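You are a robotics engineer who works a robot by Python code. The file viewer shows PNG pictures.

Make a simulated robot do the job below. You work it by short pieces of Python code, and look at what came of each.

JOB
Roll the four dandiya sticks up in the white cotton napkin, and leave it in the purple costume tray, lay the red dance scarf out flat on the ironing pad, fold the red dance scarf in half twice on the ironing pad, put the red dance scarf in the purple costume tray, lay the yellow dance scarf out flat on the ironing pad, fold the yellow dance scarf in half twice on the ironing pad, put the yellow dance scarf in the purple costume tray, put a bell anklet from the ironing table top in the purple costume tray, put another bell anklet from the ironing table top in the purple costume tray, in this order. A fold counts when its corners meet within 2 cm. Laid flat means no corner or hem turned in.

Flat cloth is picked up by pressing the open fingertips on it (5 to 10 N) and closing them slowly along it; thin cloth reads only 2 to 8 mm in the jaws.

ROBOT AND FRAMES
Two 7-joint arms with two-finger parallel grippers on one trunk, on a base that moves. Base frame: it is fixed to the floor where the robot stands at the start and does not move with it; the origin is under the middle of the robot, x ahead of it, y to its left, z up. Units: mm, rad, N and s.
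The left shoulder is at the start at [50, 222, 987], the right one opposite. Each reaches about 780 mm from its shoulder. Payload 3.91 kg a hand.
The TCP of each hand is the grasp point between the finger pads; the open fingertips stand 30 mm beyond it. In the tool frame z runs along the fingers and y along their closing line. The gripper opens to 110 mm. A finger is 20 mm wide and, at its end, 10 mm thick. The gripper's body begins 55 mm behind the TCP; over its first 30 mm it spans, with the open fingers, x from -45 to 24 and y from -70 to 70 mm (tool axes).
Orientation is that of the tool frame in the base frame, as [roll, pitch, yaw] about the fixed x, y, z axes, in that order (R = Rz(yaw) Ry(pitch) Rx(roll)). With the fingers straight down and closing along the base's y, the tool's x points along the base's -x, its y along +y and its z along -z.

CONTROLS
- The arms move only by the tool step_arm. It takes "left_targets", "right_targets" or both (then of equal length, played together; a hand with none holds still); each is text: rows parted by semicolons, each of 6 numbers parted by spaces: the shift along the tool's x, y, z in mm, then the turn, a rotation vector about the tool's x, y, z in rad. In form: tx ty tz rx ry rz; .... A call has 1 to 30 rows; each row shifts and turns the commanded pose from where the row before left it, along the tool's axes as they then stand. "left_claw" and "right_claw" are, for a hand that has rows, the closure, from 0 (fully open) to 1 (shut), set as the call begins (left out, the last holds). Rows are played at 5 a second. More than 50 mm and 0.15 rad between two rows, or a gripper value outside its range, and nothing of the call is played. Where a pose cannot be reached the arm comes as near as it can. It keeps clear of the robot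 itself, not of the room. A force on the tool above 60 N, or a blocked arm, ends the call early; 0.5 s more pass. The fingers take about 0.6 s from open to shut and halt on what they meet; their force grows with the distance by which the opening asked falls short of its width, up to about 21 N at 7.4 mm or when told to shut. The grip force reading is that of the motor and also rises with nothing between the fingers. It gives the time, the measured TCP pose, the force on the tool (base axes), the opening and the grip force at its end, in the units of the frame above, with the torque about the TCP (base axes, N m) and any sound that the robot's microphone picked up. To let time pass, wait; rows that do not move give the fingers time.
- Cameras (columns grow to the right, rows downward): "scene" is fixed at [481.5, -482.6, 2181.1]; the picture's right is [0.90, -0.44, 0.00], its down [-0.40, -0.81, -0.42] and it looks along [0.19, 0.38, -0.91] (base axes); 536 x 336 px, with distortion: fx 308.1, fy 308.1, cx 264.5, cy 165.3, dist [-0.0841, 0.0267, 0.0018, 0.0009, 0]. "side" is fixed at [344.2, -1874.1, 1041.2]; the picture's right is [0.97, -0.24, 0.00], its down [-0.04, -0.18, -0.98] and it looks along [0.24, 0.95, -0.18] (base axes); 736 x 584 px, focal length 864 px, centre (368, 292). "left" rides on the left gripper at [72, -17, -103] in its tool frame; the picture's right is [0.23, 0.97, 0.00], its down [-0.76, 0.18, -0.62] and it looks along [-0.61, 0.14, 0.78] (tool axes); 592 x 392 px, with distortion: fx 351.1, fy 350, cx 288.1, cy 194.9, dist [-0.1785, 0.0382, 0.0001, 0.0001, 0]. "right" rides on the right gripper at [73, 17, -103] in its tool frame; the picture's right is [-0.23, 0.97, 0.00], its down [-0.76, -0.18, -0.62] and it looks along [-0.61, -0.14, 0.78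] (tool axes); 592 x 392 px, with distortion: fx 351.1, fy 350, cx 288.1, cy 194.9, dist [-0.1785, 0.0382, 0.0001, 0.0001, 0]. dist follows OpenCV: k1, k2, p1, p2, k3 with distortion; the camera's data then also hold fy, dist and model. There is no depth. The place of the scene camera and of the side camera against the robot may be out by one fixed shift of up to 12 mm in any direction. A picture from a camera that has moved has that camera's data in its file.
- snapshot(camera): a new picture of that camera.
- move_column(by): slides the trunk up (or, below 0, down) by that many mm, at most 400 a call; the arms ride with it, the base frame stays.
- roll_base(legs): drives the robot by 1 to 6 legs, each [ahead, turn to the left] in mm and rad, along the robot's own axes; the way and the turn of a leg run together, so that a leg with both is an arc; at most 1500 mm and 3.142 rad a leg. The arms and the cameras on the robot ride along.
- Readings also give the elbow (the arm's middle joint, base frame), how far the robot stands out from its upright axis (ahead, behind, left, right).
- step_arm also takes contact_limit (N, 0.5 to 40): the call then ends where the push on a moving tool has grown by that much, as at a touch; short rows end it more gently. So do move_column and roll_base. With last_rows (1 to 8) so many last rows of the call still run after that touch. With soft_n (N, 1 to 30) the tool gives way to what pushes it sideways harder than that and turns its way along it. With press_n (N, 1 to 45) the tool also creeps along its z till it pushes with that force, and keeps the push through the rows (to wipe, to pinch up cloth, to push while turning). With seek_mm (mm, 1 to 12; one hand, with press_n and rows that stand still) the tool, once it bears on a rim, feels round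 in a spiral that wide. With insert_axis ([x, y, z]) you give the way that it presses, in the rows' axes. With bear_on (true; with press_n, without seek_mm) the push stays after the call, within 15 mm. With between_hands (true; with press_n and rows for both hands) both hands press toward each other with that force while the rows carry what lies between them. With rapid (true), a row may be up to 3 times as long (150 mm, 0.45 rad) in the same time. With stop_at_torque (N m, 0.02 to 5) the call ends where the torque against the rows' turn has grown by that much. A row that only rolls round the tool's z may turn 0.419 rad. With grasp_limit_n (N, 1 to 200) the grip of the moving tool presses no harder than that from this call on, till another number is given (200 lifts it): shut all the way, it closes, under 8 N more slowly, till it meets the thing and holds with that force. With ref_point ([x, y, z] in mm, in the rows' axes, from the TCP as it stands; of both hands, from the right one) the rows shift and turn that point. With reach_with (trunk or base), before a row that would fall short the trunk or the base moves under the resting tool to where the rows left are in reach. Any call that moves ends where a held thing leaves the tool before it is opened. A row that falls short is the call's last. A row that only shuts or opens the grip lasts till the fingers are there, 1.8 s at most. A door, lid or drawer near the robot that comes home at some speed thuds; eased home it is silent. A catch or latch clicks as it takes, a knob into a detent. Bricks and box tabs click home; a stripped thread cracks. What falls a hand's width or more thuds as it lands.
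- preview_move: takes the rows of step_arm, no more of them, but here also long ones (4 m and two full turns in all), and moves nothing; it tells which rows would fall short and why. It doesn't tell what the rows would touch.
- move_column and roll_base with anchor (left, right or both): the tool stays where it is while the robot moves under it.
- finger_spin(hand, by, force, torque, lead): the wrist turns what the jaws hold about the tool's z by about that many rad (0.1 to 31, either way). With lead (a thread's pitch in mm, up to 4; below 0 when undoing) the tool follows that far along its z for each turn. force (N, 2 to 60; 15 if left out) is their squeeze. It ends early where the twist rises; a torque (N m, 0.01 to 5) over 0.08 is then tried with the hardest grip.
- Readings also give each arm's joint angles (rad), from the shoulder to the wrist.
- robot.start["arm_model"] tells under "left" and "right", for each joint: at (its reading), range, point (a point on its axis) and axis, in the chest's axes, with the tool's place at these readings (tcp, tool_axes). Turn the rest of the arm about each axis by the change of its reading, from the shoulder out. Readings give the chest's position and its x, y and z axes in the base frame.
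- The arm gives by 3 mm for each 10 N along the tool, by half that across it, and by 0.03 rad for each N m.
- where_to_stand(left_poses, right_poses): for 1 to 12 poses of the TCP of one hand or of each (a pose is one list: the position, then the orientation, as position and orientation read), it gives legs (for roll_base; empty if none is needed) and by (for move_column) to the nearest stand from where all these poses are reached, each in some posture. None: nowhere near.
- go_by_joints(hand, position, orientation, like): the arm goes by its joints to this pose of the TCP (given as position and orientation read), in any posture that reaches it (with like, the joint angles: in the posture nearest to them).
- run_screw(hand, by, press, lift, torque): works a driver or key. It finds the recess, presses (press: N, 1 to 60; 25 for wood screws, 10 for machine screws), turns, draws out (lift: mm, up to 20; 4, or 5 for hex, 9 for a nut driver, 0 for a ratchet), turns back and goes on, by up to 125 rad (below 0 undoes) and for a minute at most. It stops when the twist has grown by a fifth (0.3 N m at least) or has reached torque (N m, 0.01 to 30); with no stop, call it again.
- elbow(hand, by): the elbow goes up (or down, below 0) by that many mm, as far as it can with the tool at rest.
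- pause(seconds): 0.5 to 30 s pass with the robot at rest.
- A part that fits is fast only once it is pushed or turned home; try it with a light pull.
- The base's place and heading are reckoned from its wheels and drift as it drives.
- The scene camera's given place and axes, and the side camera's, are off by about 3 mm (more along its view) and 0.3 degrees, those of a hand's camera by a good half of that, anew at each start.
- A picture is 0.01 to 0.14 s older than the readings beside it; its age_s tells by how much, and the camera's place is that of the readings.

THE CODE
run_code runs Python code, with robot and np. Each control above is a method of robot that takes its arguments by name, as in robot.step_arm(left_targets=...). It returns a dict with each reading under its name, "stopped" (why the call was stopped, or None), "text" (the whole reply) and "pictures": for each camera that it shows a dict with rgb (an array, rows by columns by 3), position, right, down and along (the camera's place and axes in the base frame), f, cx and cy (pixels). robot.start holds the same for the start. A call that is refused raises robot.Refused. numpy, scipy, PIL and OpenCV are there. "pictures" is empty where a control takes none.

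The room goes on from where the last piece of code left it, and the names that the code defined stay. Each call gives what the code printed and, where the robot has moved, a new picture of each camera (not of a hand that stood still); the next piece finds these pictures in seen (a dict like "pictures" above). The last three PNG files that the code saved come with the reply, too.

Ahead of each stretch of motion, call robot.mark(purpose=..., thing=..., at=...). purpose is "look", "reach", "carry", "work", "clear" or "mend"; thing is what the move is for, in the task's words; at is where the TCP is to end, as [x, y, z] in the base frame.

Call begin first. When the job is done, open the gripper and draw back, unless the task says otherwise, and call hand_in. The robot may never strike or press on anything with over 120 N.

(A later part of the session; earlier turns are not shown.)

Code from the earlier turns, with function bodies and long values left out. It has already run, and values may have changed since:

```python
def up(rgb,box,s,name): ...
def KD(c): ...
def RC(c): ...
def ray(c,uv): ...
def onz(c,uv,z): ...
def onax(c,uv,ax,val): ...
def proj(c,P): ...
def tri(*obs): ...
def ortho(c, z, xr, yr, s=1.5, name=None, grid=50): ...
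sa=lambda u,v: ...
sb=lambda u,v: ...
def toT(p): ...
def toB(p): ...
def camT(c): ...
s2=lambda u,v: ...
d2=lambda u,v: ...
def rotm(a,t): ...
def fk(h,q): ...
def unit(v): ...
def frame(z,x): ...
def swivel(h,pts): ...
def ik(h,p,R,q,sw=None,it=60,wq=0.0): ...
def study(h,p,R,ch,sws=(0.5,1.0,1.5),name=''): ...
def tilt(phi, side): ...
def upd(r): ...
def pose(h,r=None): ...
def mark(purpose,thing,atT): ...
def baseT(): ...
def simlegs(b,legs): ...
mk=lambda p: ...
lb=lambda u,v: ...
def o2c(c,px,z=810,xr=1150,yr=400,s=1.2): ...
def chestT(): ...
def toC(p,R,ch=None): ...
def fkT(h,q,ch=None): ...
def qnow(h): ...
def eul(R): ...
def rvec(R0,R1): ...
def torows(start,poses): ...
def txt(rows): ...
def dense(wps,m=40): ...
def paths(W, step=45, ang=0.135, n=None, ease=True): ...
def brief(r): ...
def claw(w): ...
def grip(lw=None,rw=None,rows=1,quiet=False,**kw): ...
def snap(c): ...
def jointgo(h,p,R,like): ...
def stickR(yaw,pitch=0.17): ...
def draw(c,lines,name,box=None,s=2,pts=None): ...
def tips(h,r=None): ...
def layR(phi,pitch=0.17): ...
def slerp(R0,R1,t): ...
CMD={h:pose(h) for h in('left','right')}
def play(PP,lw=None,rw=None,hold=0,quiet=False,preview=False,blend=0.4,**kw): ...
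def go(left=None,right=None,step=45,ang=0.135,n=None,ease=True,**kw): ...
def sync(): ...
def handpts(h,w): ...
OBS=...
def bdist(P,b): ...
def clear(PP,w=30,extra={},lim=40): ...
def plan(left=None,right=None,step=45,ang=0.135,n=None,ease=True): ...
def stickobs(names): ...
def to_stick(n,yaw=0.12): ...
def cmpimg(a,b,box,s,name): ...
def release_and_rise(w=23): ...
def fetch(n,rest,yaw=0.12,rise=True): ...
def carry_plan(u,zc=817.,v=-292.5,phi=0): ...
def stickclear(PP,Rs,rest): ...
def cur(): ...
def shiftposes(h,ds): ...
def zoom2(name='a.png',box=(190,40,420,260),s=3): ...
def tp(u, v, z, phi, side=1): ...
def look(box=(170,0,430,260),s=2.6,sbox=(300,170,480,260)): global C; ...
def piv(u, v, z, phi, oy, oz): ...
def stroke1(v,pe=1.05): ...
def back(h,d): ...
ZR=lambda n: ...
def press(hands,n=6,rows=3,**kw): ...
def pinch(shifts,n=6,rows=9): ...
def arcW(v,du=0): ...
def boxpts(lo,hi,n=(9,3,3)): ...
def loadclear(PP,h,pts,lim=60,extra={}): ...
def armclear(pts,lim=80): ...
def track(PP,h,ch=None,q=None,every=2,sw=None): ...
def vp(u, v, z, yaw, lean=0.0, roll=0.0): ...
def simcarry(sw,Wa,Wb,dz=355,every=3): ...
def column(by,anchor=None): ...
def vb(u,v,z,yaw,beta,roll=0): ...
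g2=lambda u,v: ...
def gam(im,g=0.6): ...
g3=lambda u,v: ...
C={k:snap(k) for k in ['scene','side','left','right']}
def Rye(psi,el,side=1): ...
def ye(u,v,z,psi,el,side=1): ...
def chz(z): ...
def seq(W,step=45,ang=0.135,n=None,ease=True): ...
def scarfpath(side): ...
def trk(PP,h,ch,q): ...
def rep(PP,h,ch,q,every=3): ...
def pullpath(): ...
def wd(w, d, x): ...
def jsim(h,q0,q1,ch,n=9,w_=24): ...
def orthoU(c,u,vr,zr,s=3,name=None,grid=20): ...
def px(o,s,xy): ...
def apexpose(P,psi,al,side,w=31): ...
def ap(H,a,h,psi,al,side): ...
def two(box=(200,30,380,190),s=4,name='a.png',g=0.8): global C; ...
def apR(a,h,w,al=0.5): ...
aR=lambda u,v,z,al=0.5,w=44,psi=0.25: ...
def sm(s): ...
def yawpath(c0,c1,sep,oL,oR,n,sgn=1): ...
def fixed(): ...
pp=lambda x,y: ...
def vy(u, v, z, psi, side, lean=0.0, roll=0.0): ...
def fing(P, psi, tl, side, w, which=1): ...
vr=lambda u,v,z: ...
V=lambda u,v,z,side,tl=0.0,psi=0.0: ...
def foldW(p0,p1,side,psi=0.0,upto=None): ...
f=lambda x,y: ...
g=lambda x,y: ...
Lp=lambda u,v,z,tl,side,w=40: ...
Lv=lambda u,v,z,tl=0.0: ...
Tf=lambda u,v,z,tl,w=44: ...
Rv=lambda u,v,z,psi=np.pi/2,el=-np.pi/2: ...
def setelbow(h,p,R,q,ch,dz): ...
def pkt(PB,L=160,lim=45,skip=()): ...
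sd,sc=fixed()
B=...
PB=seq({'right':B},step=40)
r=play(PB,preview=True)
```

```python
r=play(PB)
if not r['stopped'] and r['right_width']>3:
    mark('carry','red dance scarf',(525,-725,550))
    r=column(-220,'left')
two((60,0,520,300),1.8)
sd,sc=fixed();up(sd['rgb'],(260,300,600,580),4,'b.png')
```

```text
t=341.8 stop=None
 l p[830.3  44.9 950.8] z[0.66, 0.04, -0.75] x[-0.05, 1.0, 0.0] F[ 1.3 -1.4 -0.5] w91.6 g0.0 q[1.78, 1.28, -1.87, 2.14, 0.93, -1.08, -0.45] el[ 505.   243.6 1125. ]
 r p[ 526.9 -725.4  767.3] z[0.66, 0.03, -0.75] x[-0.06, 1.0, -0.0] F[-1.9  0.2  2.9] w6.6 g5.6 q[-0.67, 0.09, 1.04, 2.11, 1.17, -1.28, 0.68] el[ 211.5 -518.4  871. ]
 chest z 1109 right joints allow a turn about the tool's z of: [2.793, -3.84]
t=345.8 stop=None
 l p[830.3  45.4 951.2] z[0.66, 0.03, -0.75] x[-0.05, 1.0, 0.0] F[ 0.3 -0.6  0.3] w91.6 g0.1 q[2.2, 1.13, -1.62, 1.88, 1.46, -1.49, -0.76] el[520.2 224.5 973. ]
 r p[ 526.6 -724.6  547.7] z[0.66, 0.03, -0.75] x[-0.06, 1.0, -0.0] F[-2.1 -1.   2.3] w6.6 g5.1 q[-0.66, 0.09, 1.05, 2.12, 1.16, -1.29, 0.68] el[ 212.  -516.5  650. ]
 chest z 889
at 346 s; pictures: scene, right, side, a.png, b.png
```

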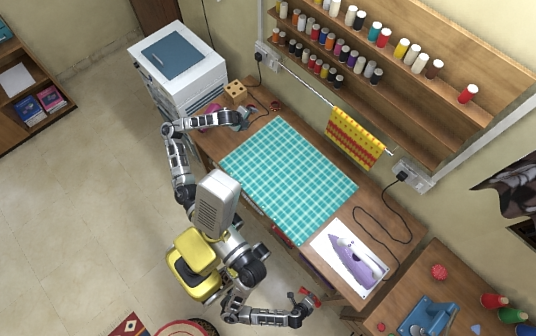

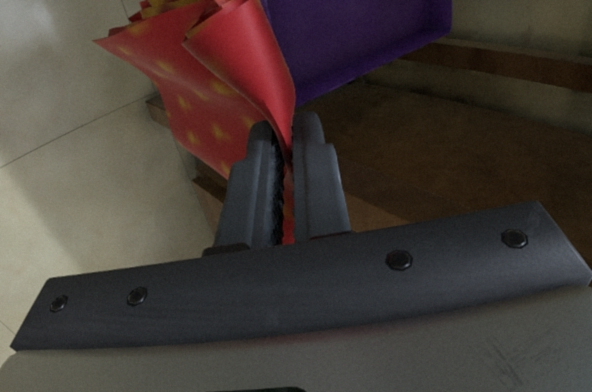

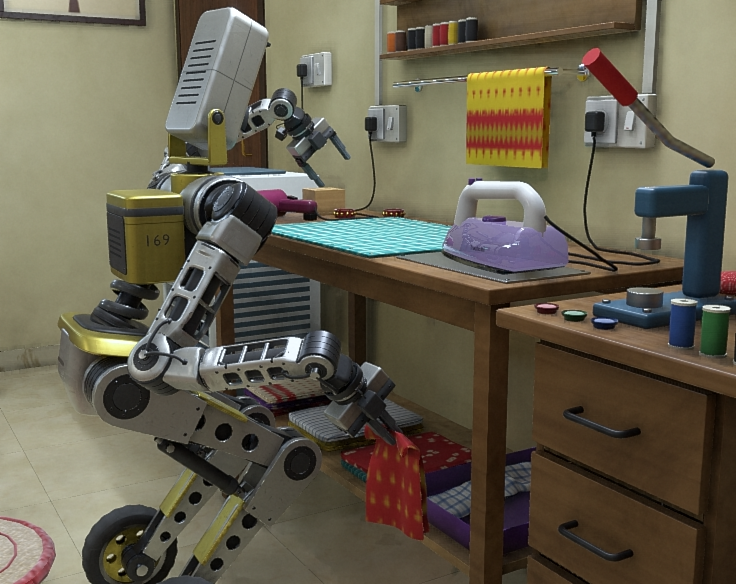

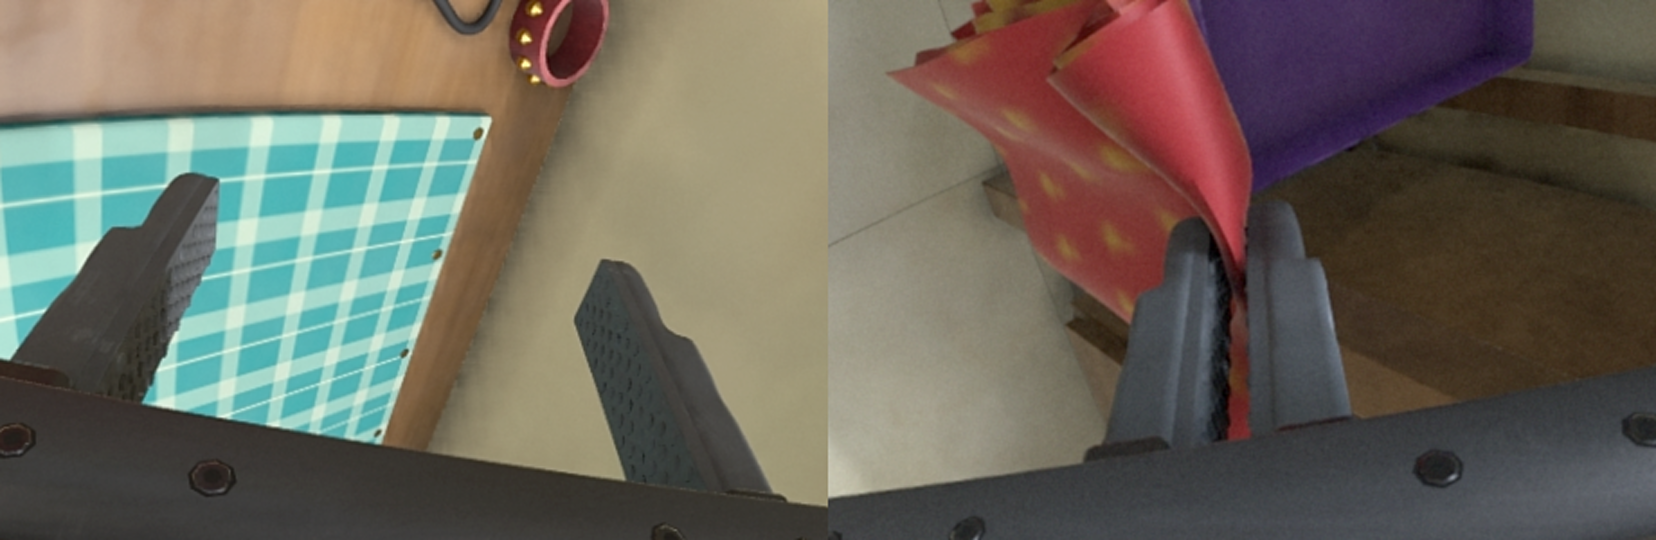

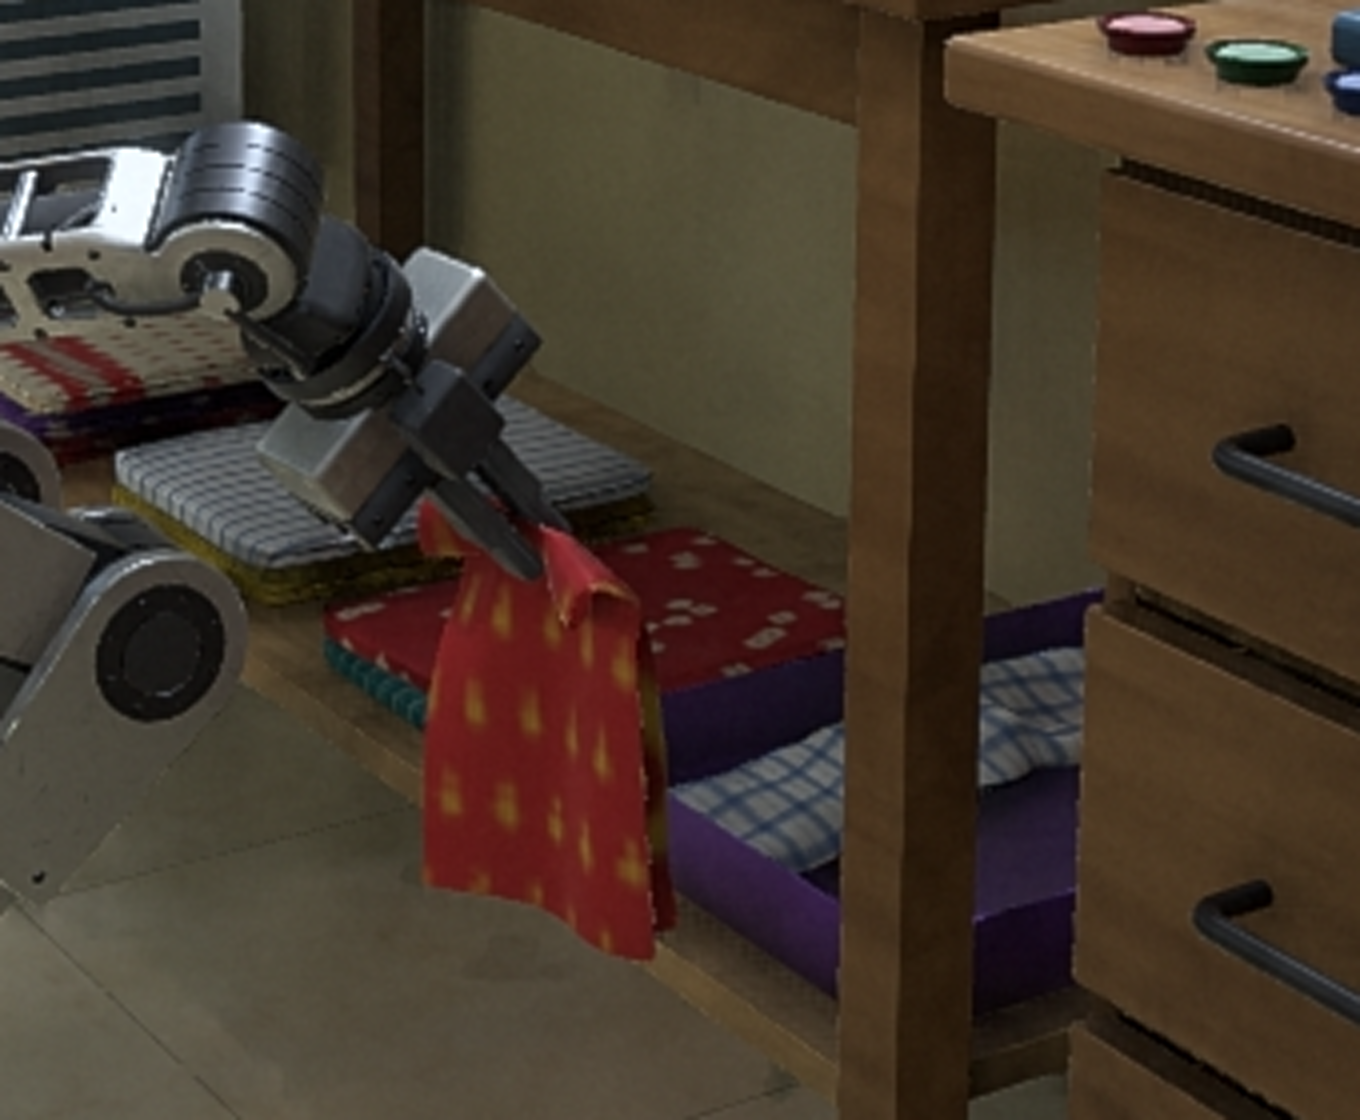

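```python
print(onax(sd,px((260,300),4,(652,958)),1,-788),onax(sd,px((260,300),4,(425,885)),1,-660))
Cc=[CMD['right'],Rv(690,-720,524,0.0,-0.76),Rv(810,-719,496,0,-0.66),Rv(955,-719,474,0,-0.62)]
PC=seq({'right':Cc},step=38);qc=rep(PC,'right',chz(889),qnow('right'),2);clear(PC,8)
mark('carry','red dance scarf',(930,-719,491))
r=play(PC,hold=1)
two((60,0,520,300),1.8,g=0.6)
sd,sc=fixed();up(gam(sd['rgb'],0.7),(380,340,600,580),5,'b.png')
ortho(dict(C['right'],rgb=gam(C['right']['rgb'],0.6)),302,(660,1060),(-840,-500),2.5,'c.png',50)
```

```text
[ 561.5 -788.   364.9] [ 527.1 -660.   353.2]
r 0 [ 571. -723.  525.] [-0.61, 0.11, 1.0, 2.11, 1.11, -1.28, 0.73] e0 el [ 226. -523.  641.] wr [ 423. -729.  688.] {}
r 2 [ 646. -721.  524.] [-0.43, 0.17, 0.86, 2.05, 0.94, -1.23, 0.86] e0 el [ 276. -540.  619.] wr [ 491. -723.  680.] {}
r 4 [ 720. -720.  517.] [-0.24, 0.21, 0.72, 1.91, 0.81, -1.16, 0.91] e0 el [ 331. -550.  605.] wr [ 557. -720.  664.] {'apron': 39}
r 6 [ 793. -719.  500.] [-0.05, 0.22, 0.61, 1.68, 0.75, -1.03, 0.87] e0 el [ 386. -555.  601.] wr [ 621. -719.  637.] {'legR': 41, 'apron': 28}
r 8 [ 867. -719.  487.] [0.16, 0.25, 0.52, 1.41, 0.7, -0.91, 0.83] e0 el [ 448. -562.  610.] wr [ 691. -719.  620.] {'legR': 43, 'apron': 46}
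r 10 [ 940. -719.  476.] [0.42, 0.28, 0.44, 1.03, 0.7, -0.77, 0.74] e0 el [ 516. -571.  637.] wr [ 762. -719.  605.] {'apron': 42}
r 11 [ 955. -719.  474.] [0.48, 0.29, 0.42, 0.94, 0.71, -0.73, 0.71] e0 el [ 530. -573.  646.] wr [ 776. -719.  602.] {'apron': 35}
right 12 rows, near: {'apron': (27, 6)}
t=348.5 stop=None
 l p[830.4  45.5 950.7] z[0.66, 0.03, -0.75] x[-0.05, 1.0, 0.0] F[ 0.2 -0.9 -0.1] w91.6 g0.1 q[2.2, 1.13, -1.62, 1.88, 1.46, -1.49, -0.76] el[520.2 224.5 973. ]
 r p[ 930.8 -720.2  491. ] z[0.81, 0.0, -0.59] x[0.0, 1.0, 0.0] F[-2.6 -1.   1.1] w6.6 g5.1 q[0.48, 0.29, 0.42, 0.93, 0.71, -0.73, 0.71] el[ 531.7 -574.7  647. ]
 chest z 889 right joints allow a turn about the tool's z of: [3.665, -6.283]
at 350 s; pictures: scene, right, side, a.png, b.png, c.png
```

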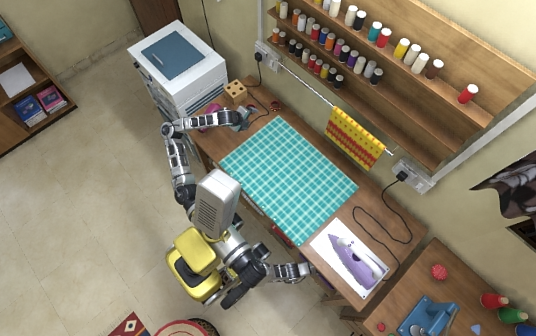

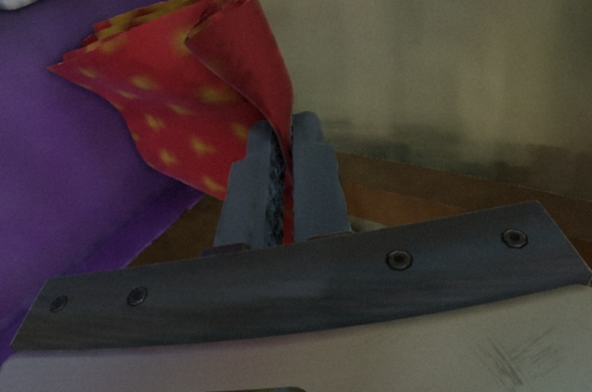

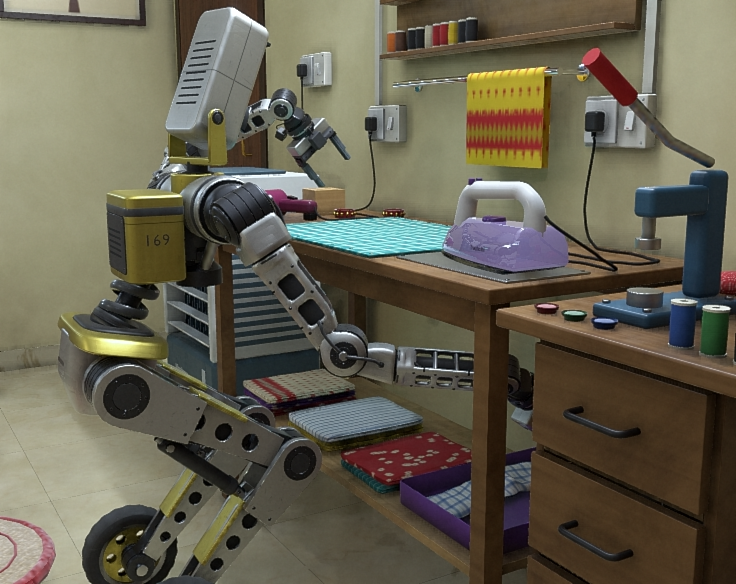

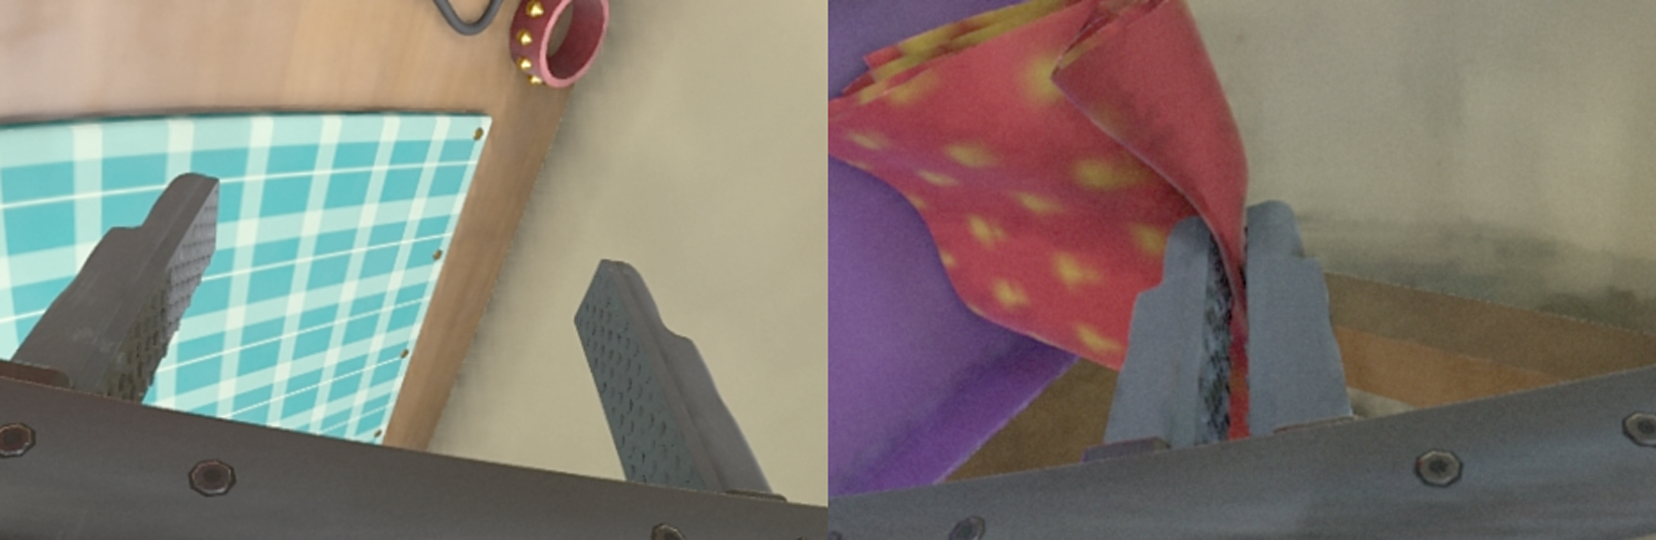

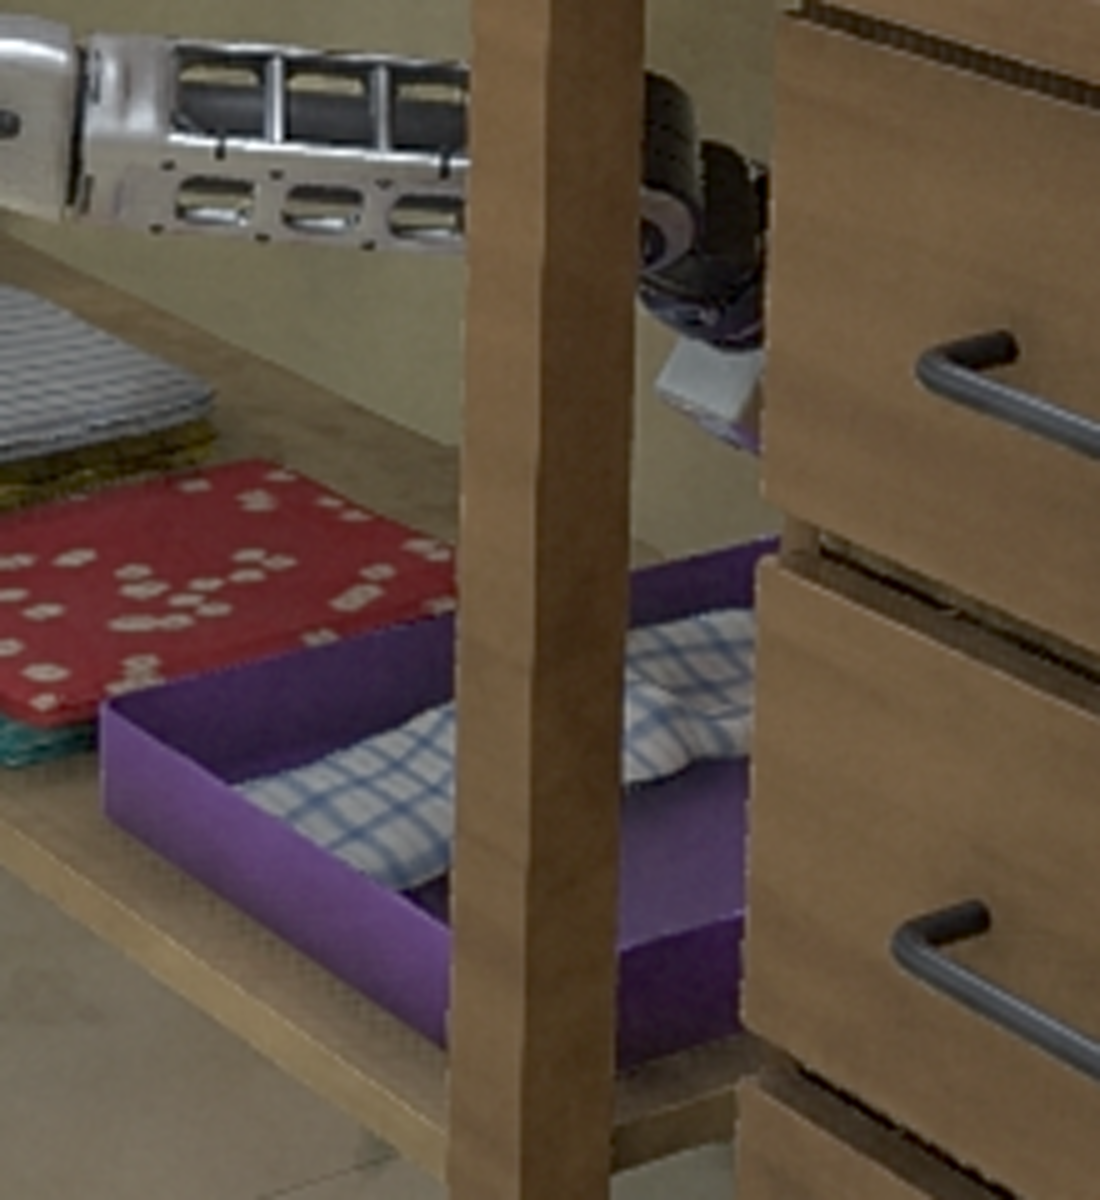

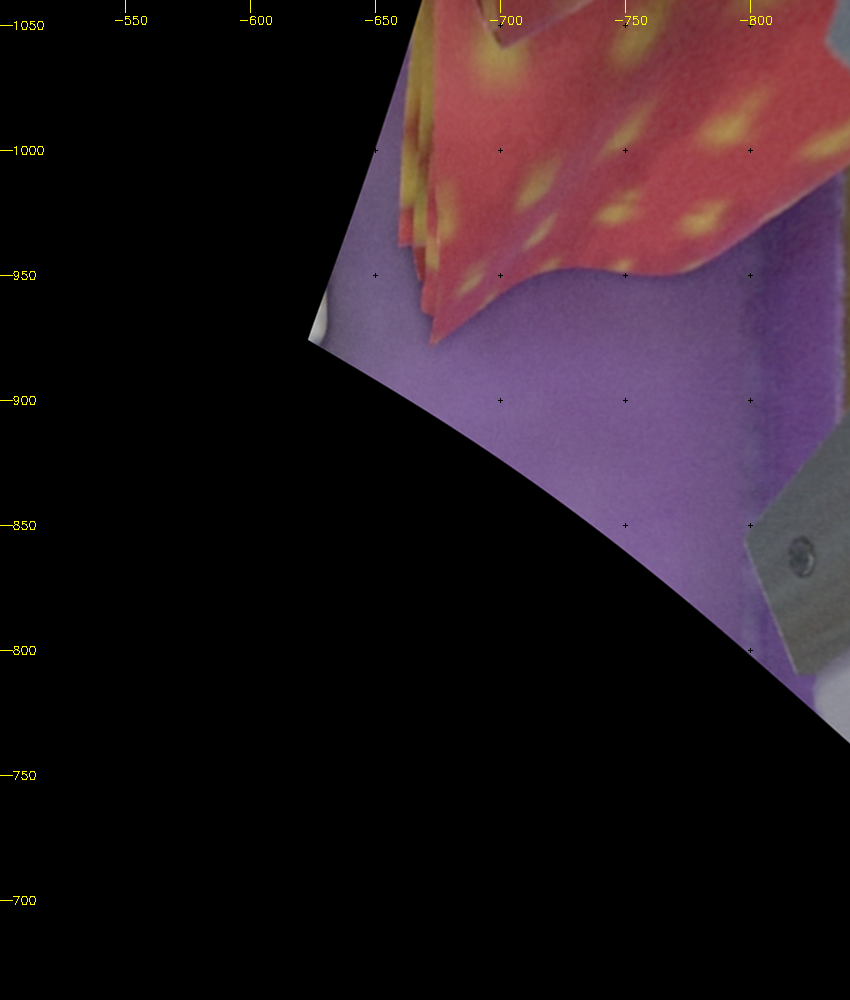

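```python
mark('carry','red dance scarf',(750,-717,345))
r=go(right=[Rv(925,-718,461,0,-0.62),Rv(885,-717,449,0,-0.66),Rv(850,-717,425,0,-0.78)],step=18)
two((0,0,460,300),1.8,g=0.6)
up(gam(C['right']['rgb'],0.6),(0,0,400,300),3.5,'b.png')
sd,sc=fixed();up(gam(sd['rgb'],0.7),(380,340,600,580),4,'c.png')
```

```text
t=351.9 stop=None
 l p[830.4  45.5 950.7] z[0.66, 0.03, -0.75] x[-0.05, 1.0, 0.0] F[ 0.2 -0.9  0. ] w91.6 g0.1 q[2.2, 1.13, -1.62, 1.88, 1.46, -1.49, -0.76] el[520.2 224.5 973. ]
 r p[ 828.3 -716.9  444.8] z[0.71, -0.0, -0.7] x[0.01, 1.0, 0.0] F[-0.4  0.5  2.2] w6.6 g5.2 q[0.17, 0.26, 0.48, 1.26, 0.65, -0.88, 0.83] el[ 450.3 -564.1  610. ]
 chest z 889 right joints allow a turn about the tool's z of: [3.665, -6.283]
at 352 s; pictures: scene, right, side, a.png, b.png, c.png
```

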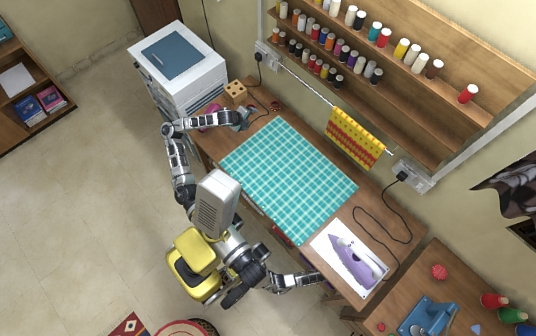

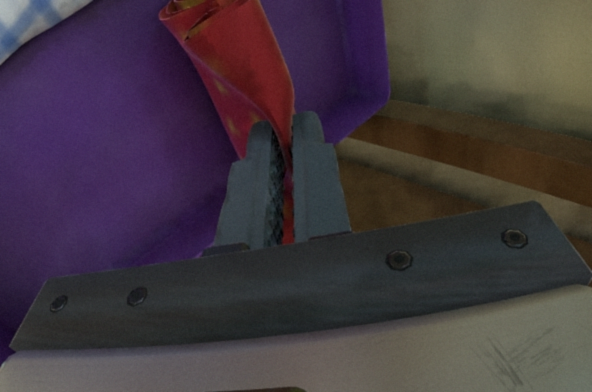

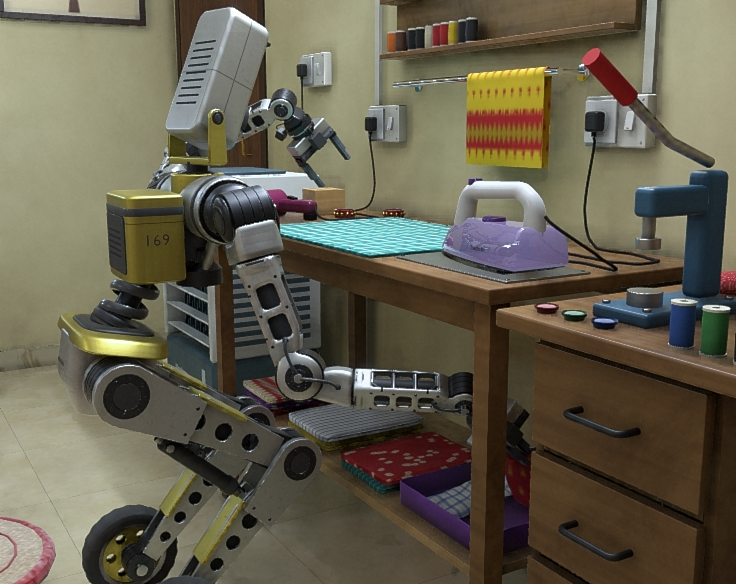

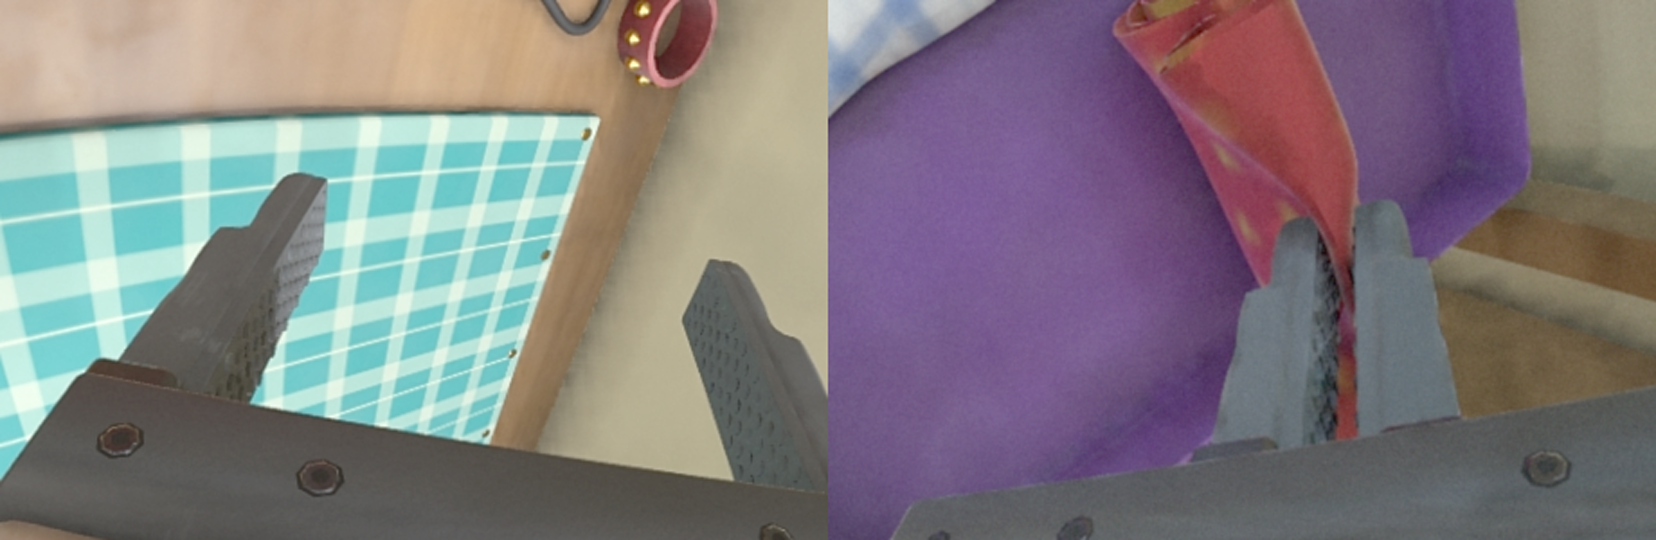

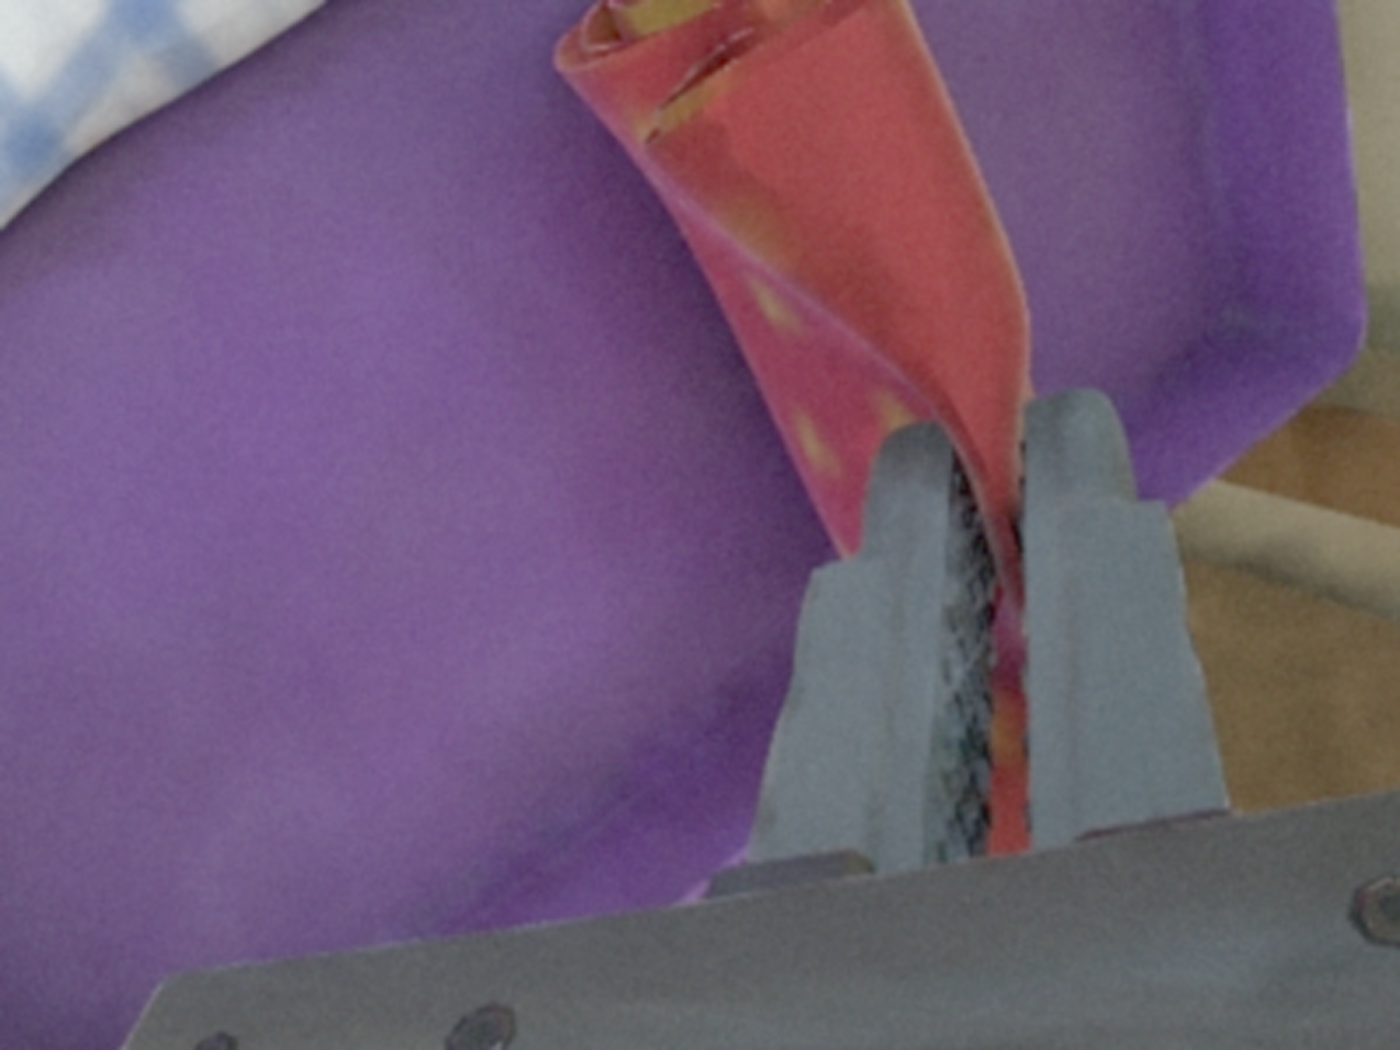

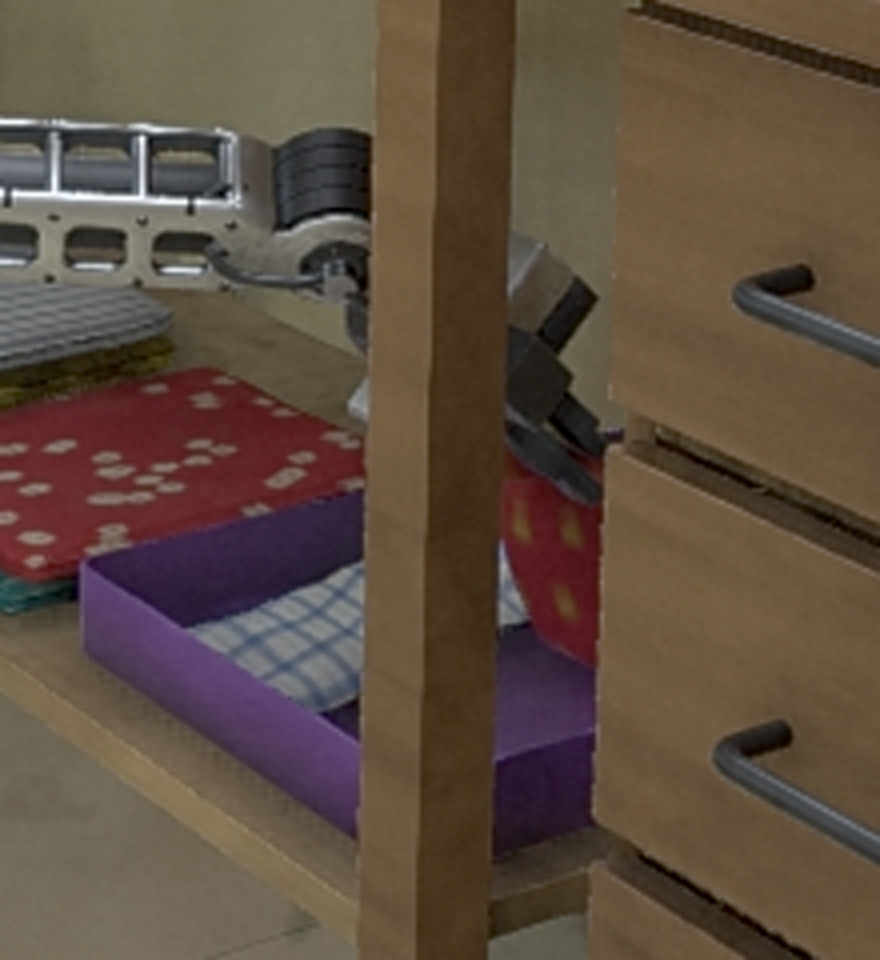

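```python
PC=plan(right=[Rv(810,-717,378,0,-1.05),Rv(772,-717,328,0,-1.35),Rv(760,-717,310,0,-1.48)],step=20,ang=0.1)
rep(PC,'right',chz(889),qnow('right'),3)
mark('carry','red dance scarf',(757,-717,340))
r=play(PC,hold=1)
C={'right':snap('right')};up(gam(C['right']['rgb'],0.6),(0,0,592,300),2.6,'b.png')
sd,sc=fixed();up(gam(sd['rgb'],0.7),(380,400,560,580),5,'c.png')
```

```text
r 0 [ 842. -717.  415.] [0.17, 0.26, 0.47, 1.25, 0.61, -0.92, 0.86] e0 el [ 450. -566.  611.] wr [ 694. -717.  578.] {'legR': 46}
r 3 [ 804. -717.  370.] [0.2, 0.29, 0.41, 1.16, 0.44, -1.06, 0.97] e0 el [ 458. -574.  616.] wr [ 704. -717.  566.] {'legR': 48}
r 6 [ 771. -717.  327.] [0.3, 0.33, 0.33, 0.94, 0.31, -1.15, 1.04] e0 el [ 484. -583.  627.] wr [ 725. -717.  542.] {}
r 8 [ 760. -717.  310.] [0.39, 0.35, 0.29, 0.77, 0.25, -1.17, 1.06] e0 el [ 507. -587.  639.] wr [ 740. -717.  529.] {}
t=354.3 stop=None
 l p[830.4  45.5 950.6] z[0.66, 0.03, -0.75] x[-0.05, 1.0, 0.0] F[ 0.3 -0.9  0. ] w91.6 g0.0 q[2.2, 1.13, -1.62, 1.88, 1.46, -1.49, -0.76] el[520.2 224.5 973. ]
 r p[ 756.8 -716.9  340.1] z[0.09, -0.0, -1.0] x[-0.0, 1.0, -0.0] F[-1.3 -0.9  1. ] w6.4 g4.9 q[0.38, 0.34, 0.29, 0.77, 0.25, -1.17, 1.06] el[ 506.1 -586.9  638. ]
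 chest z 889 right joints allow a turn about the tool's z of: [2.269, -4.363]
at 355 s; pictures: scene, right, side, b.png, c.png
```

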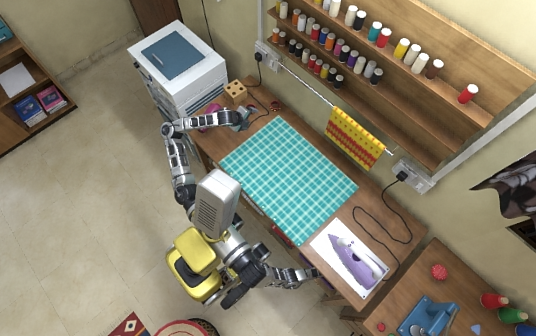

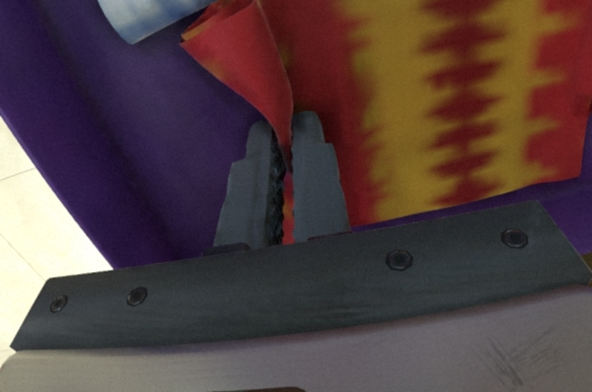

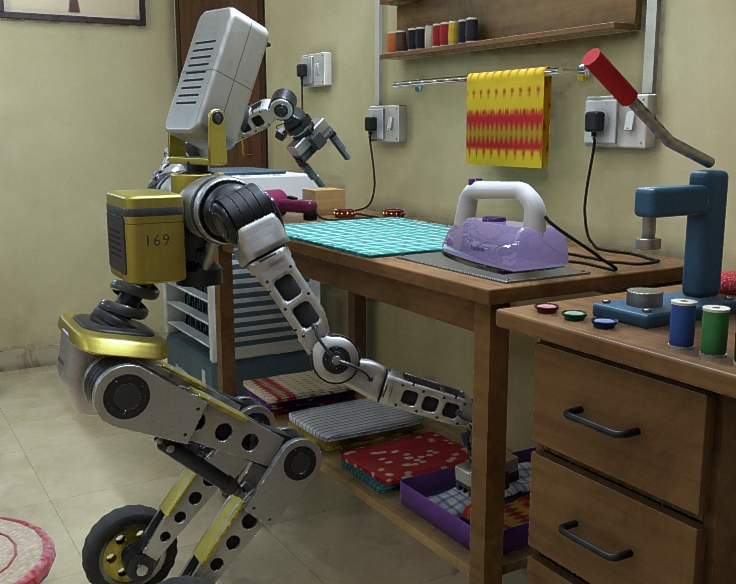

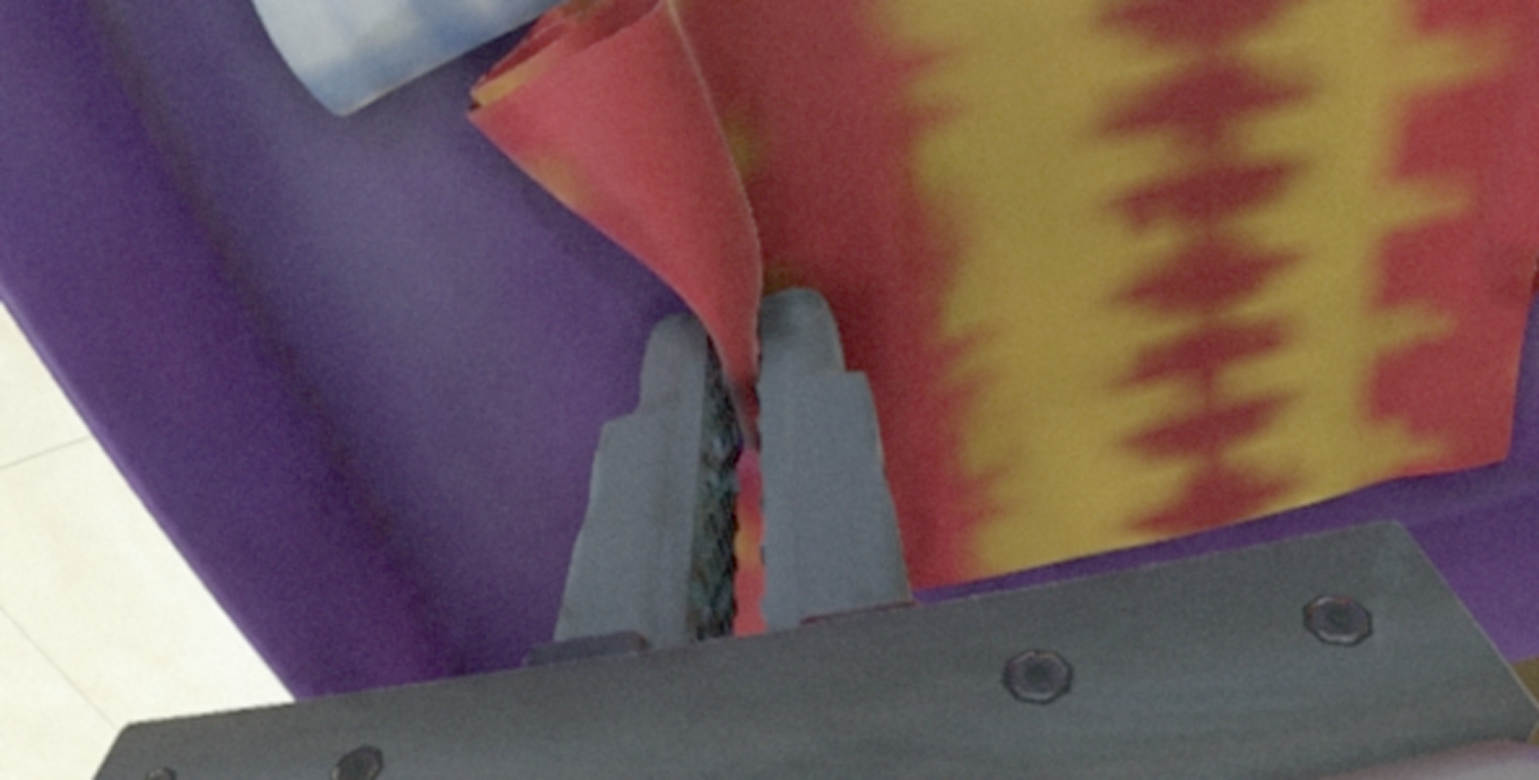

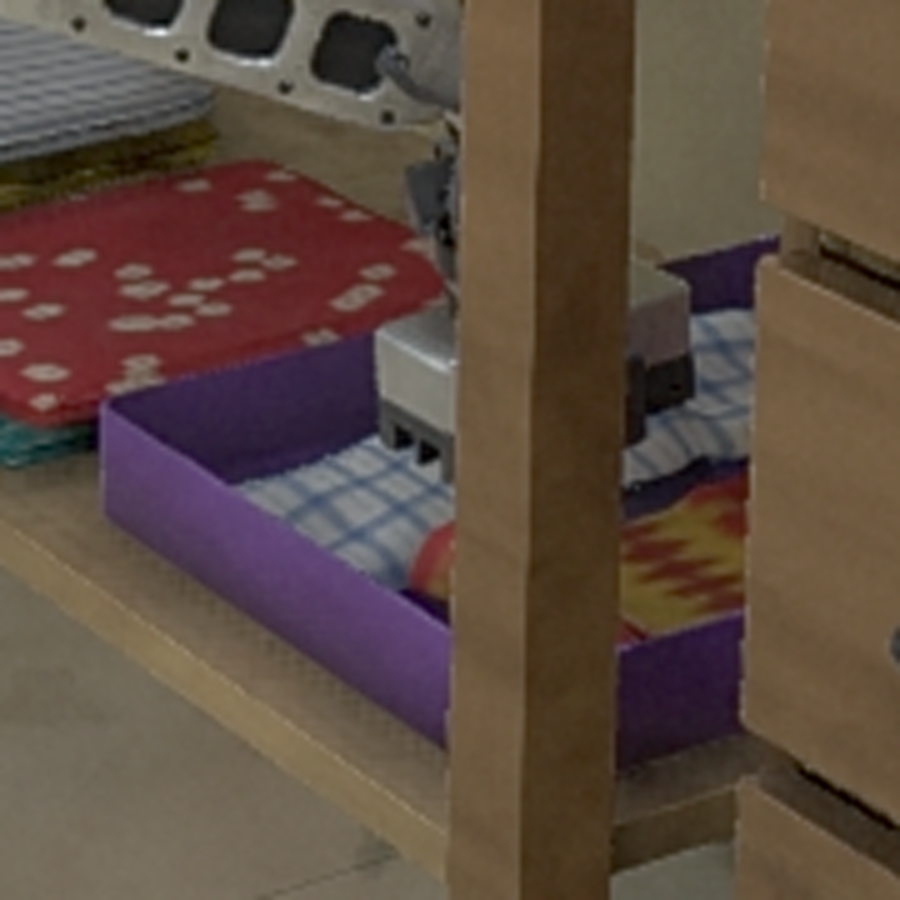

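```python
mark('clear','red dance scarf',(752,-717,385))
r=play({'right':[Rv(752,-717,312,0,-1.48),Rv(750,-717,322,0,-1.48),Rv(750,-712,345,0,-1.46),Rv(750,-708,355,0,-1.45)]},rw=58)
C={'right':snap('right')};up(gam(C['right']['rgb'],0.6),(0,0,592,300),2.6,'b.png')
ortho(dict(C['right'],rgb=gam(C['right']['rgb'],0.6)),306,(660,1000),(-840,-600),3.5,'a.png',20)
sd,sc=fixed();up(gam(sd['rgb'],0.7),(380,400,560,580),5,'c.png')
```

```text
t=355.9 stop=None
 l p[830.4  45.4 950.7] z[0.66, 0.03, -0.75] x[-0.05, 1.0, 0.0] F[ 0.1 -1.  -0.1] w91.6 g0.0 q[2.2, 1.13, -1.62, 1.88, 1.46, -1.49, -0.76] el[520.2 224.5 973. ]
 r p[ 745.7 -708.2  384. ] z[0.12, 0.0, -0.99] x[-0.0, 1.0, 0.0] F[-1.7 -0.4 -0.3] w57.4 g0.1 q[0.24, 0.32, 0.33, 1.13, 0.27, -1.37, 1.11] el[ 469.2 -581.2  622. ]
 chest z 889 right joints allow a turn about the tool's z of: [2.618, -4.538]
at 356 s; pictures: scene, right, side, b.png, a.png, c.png
```

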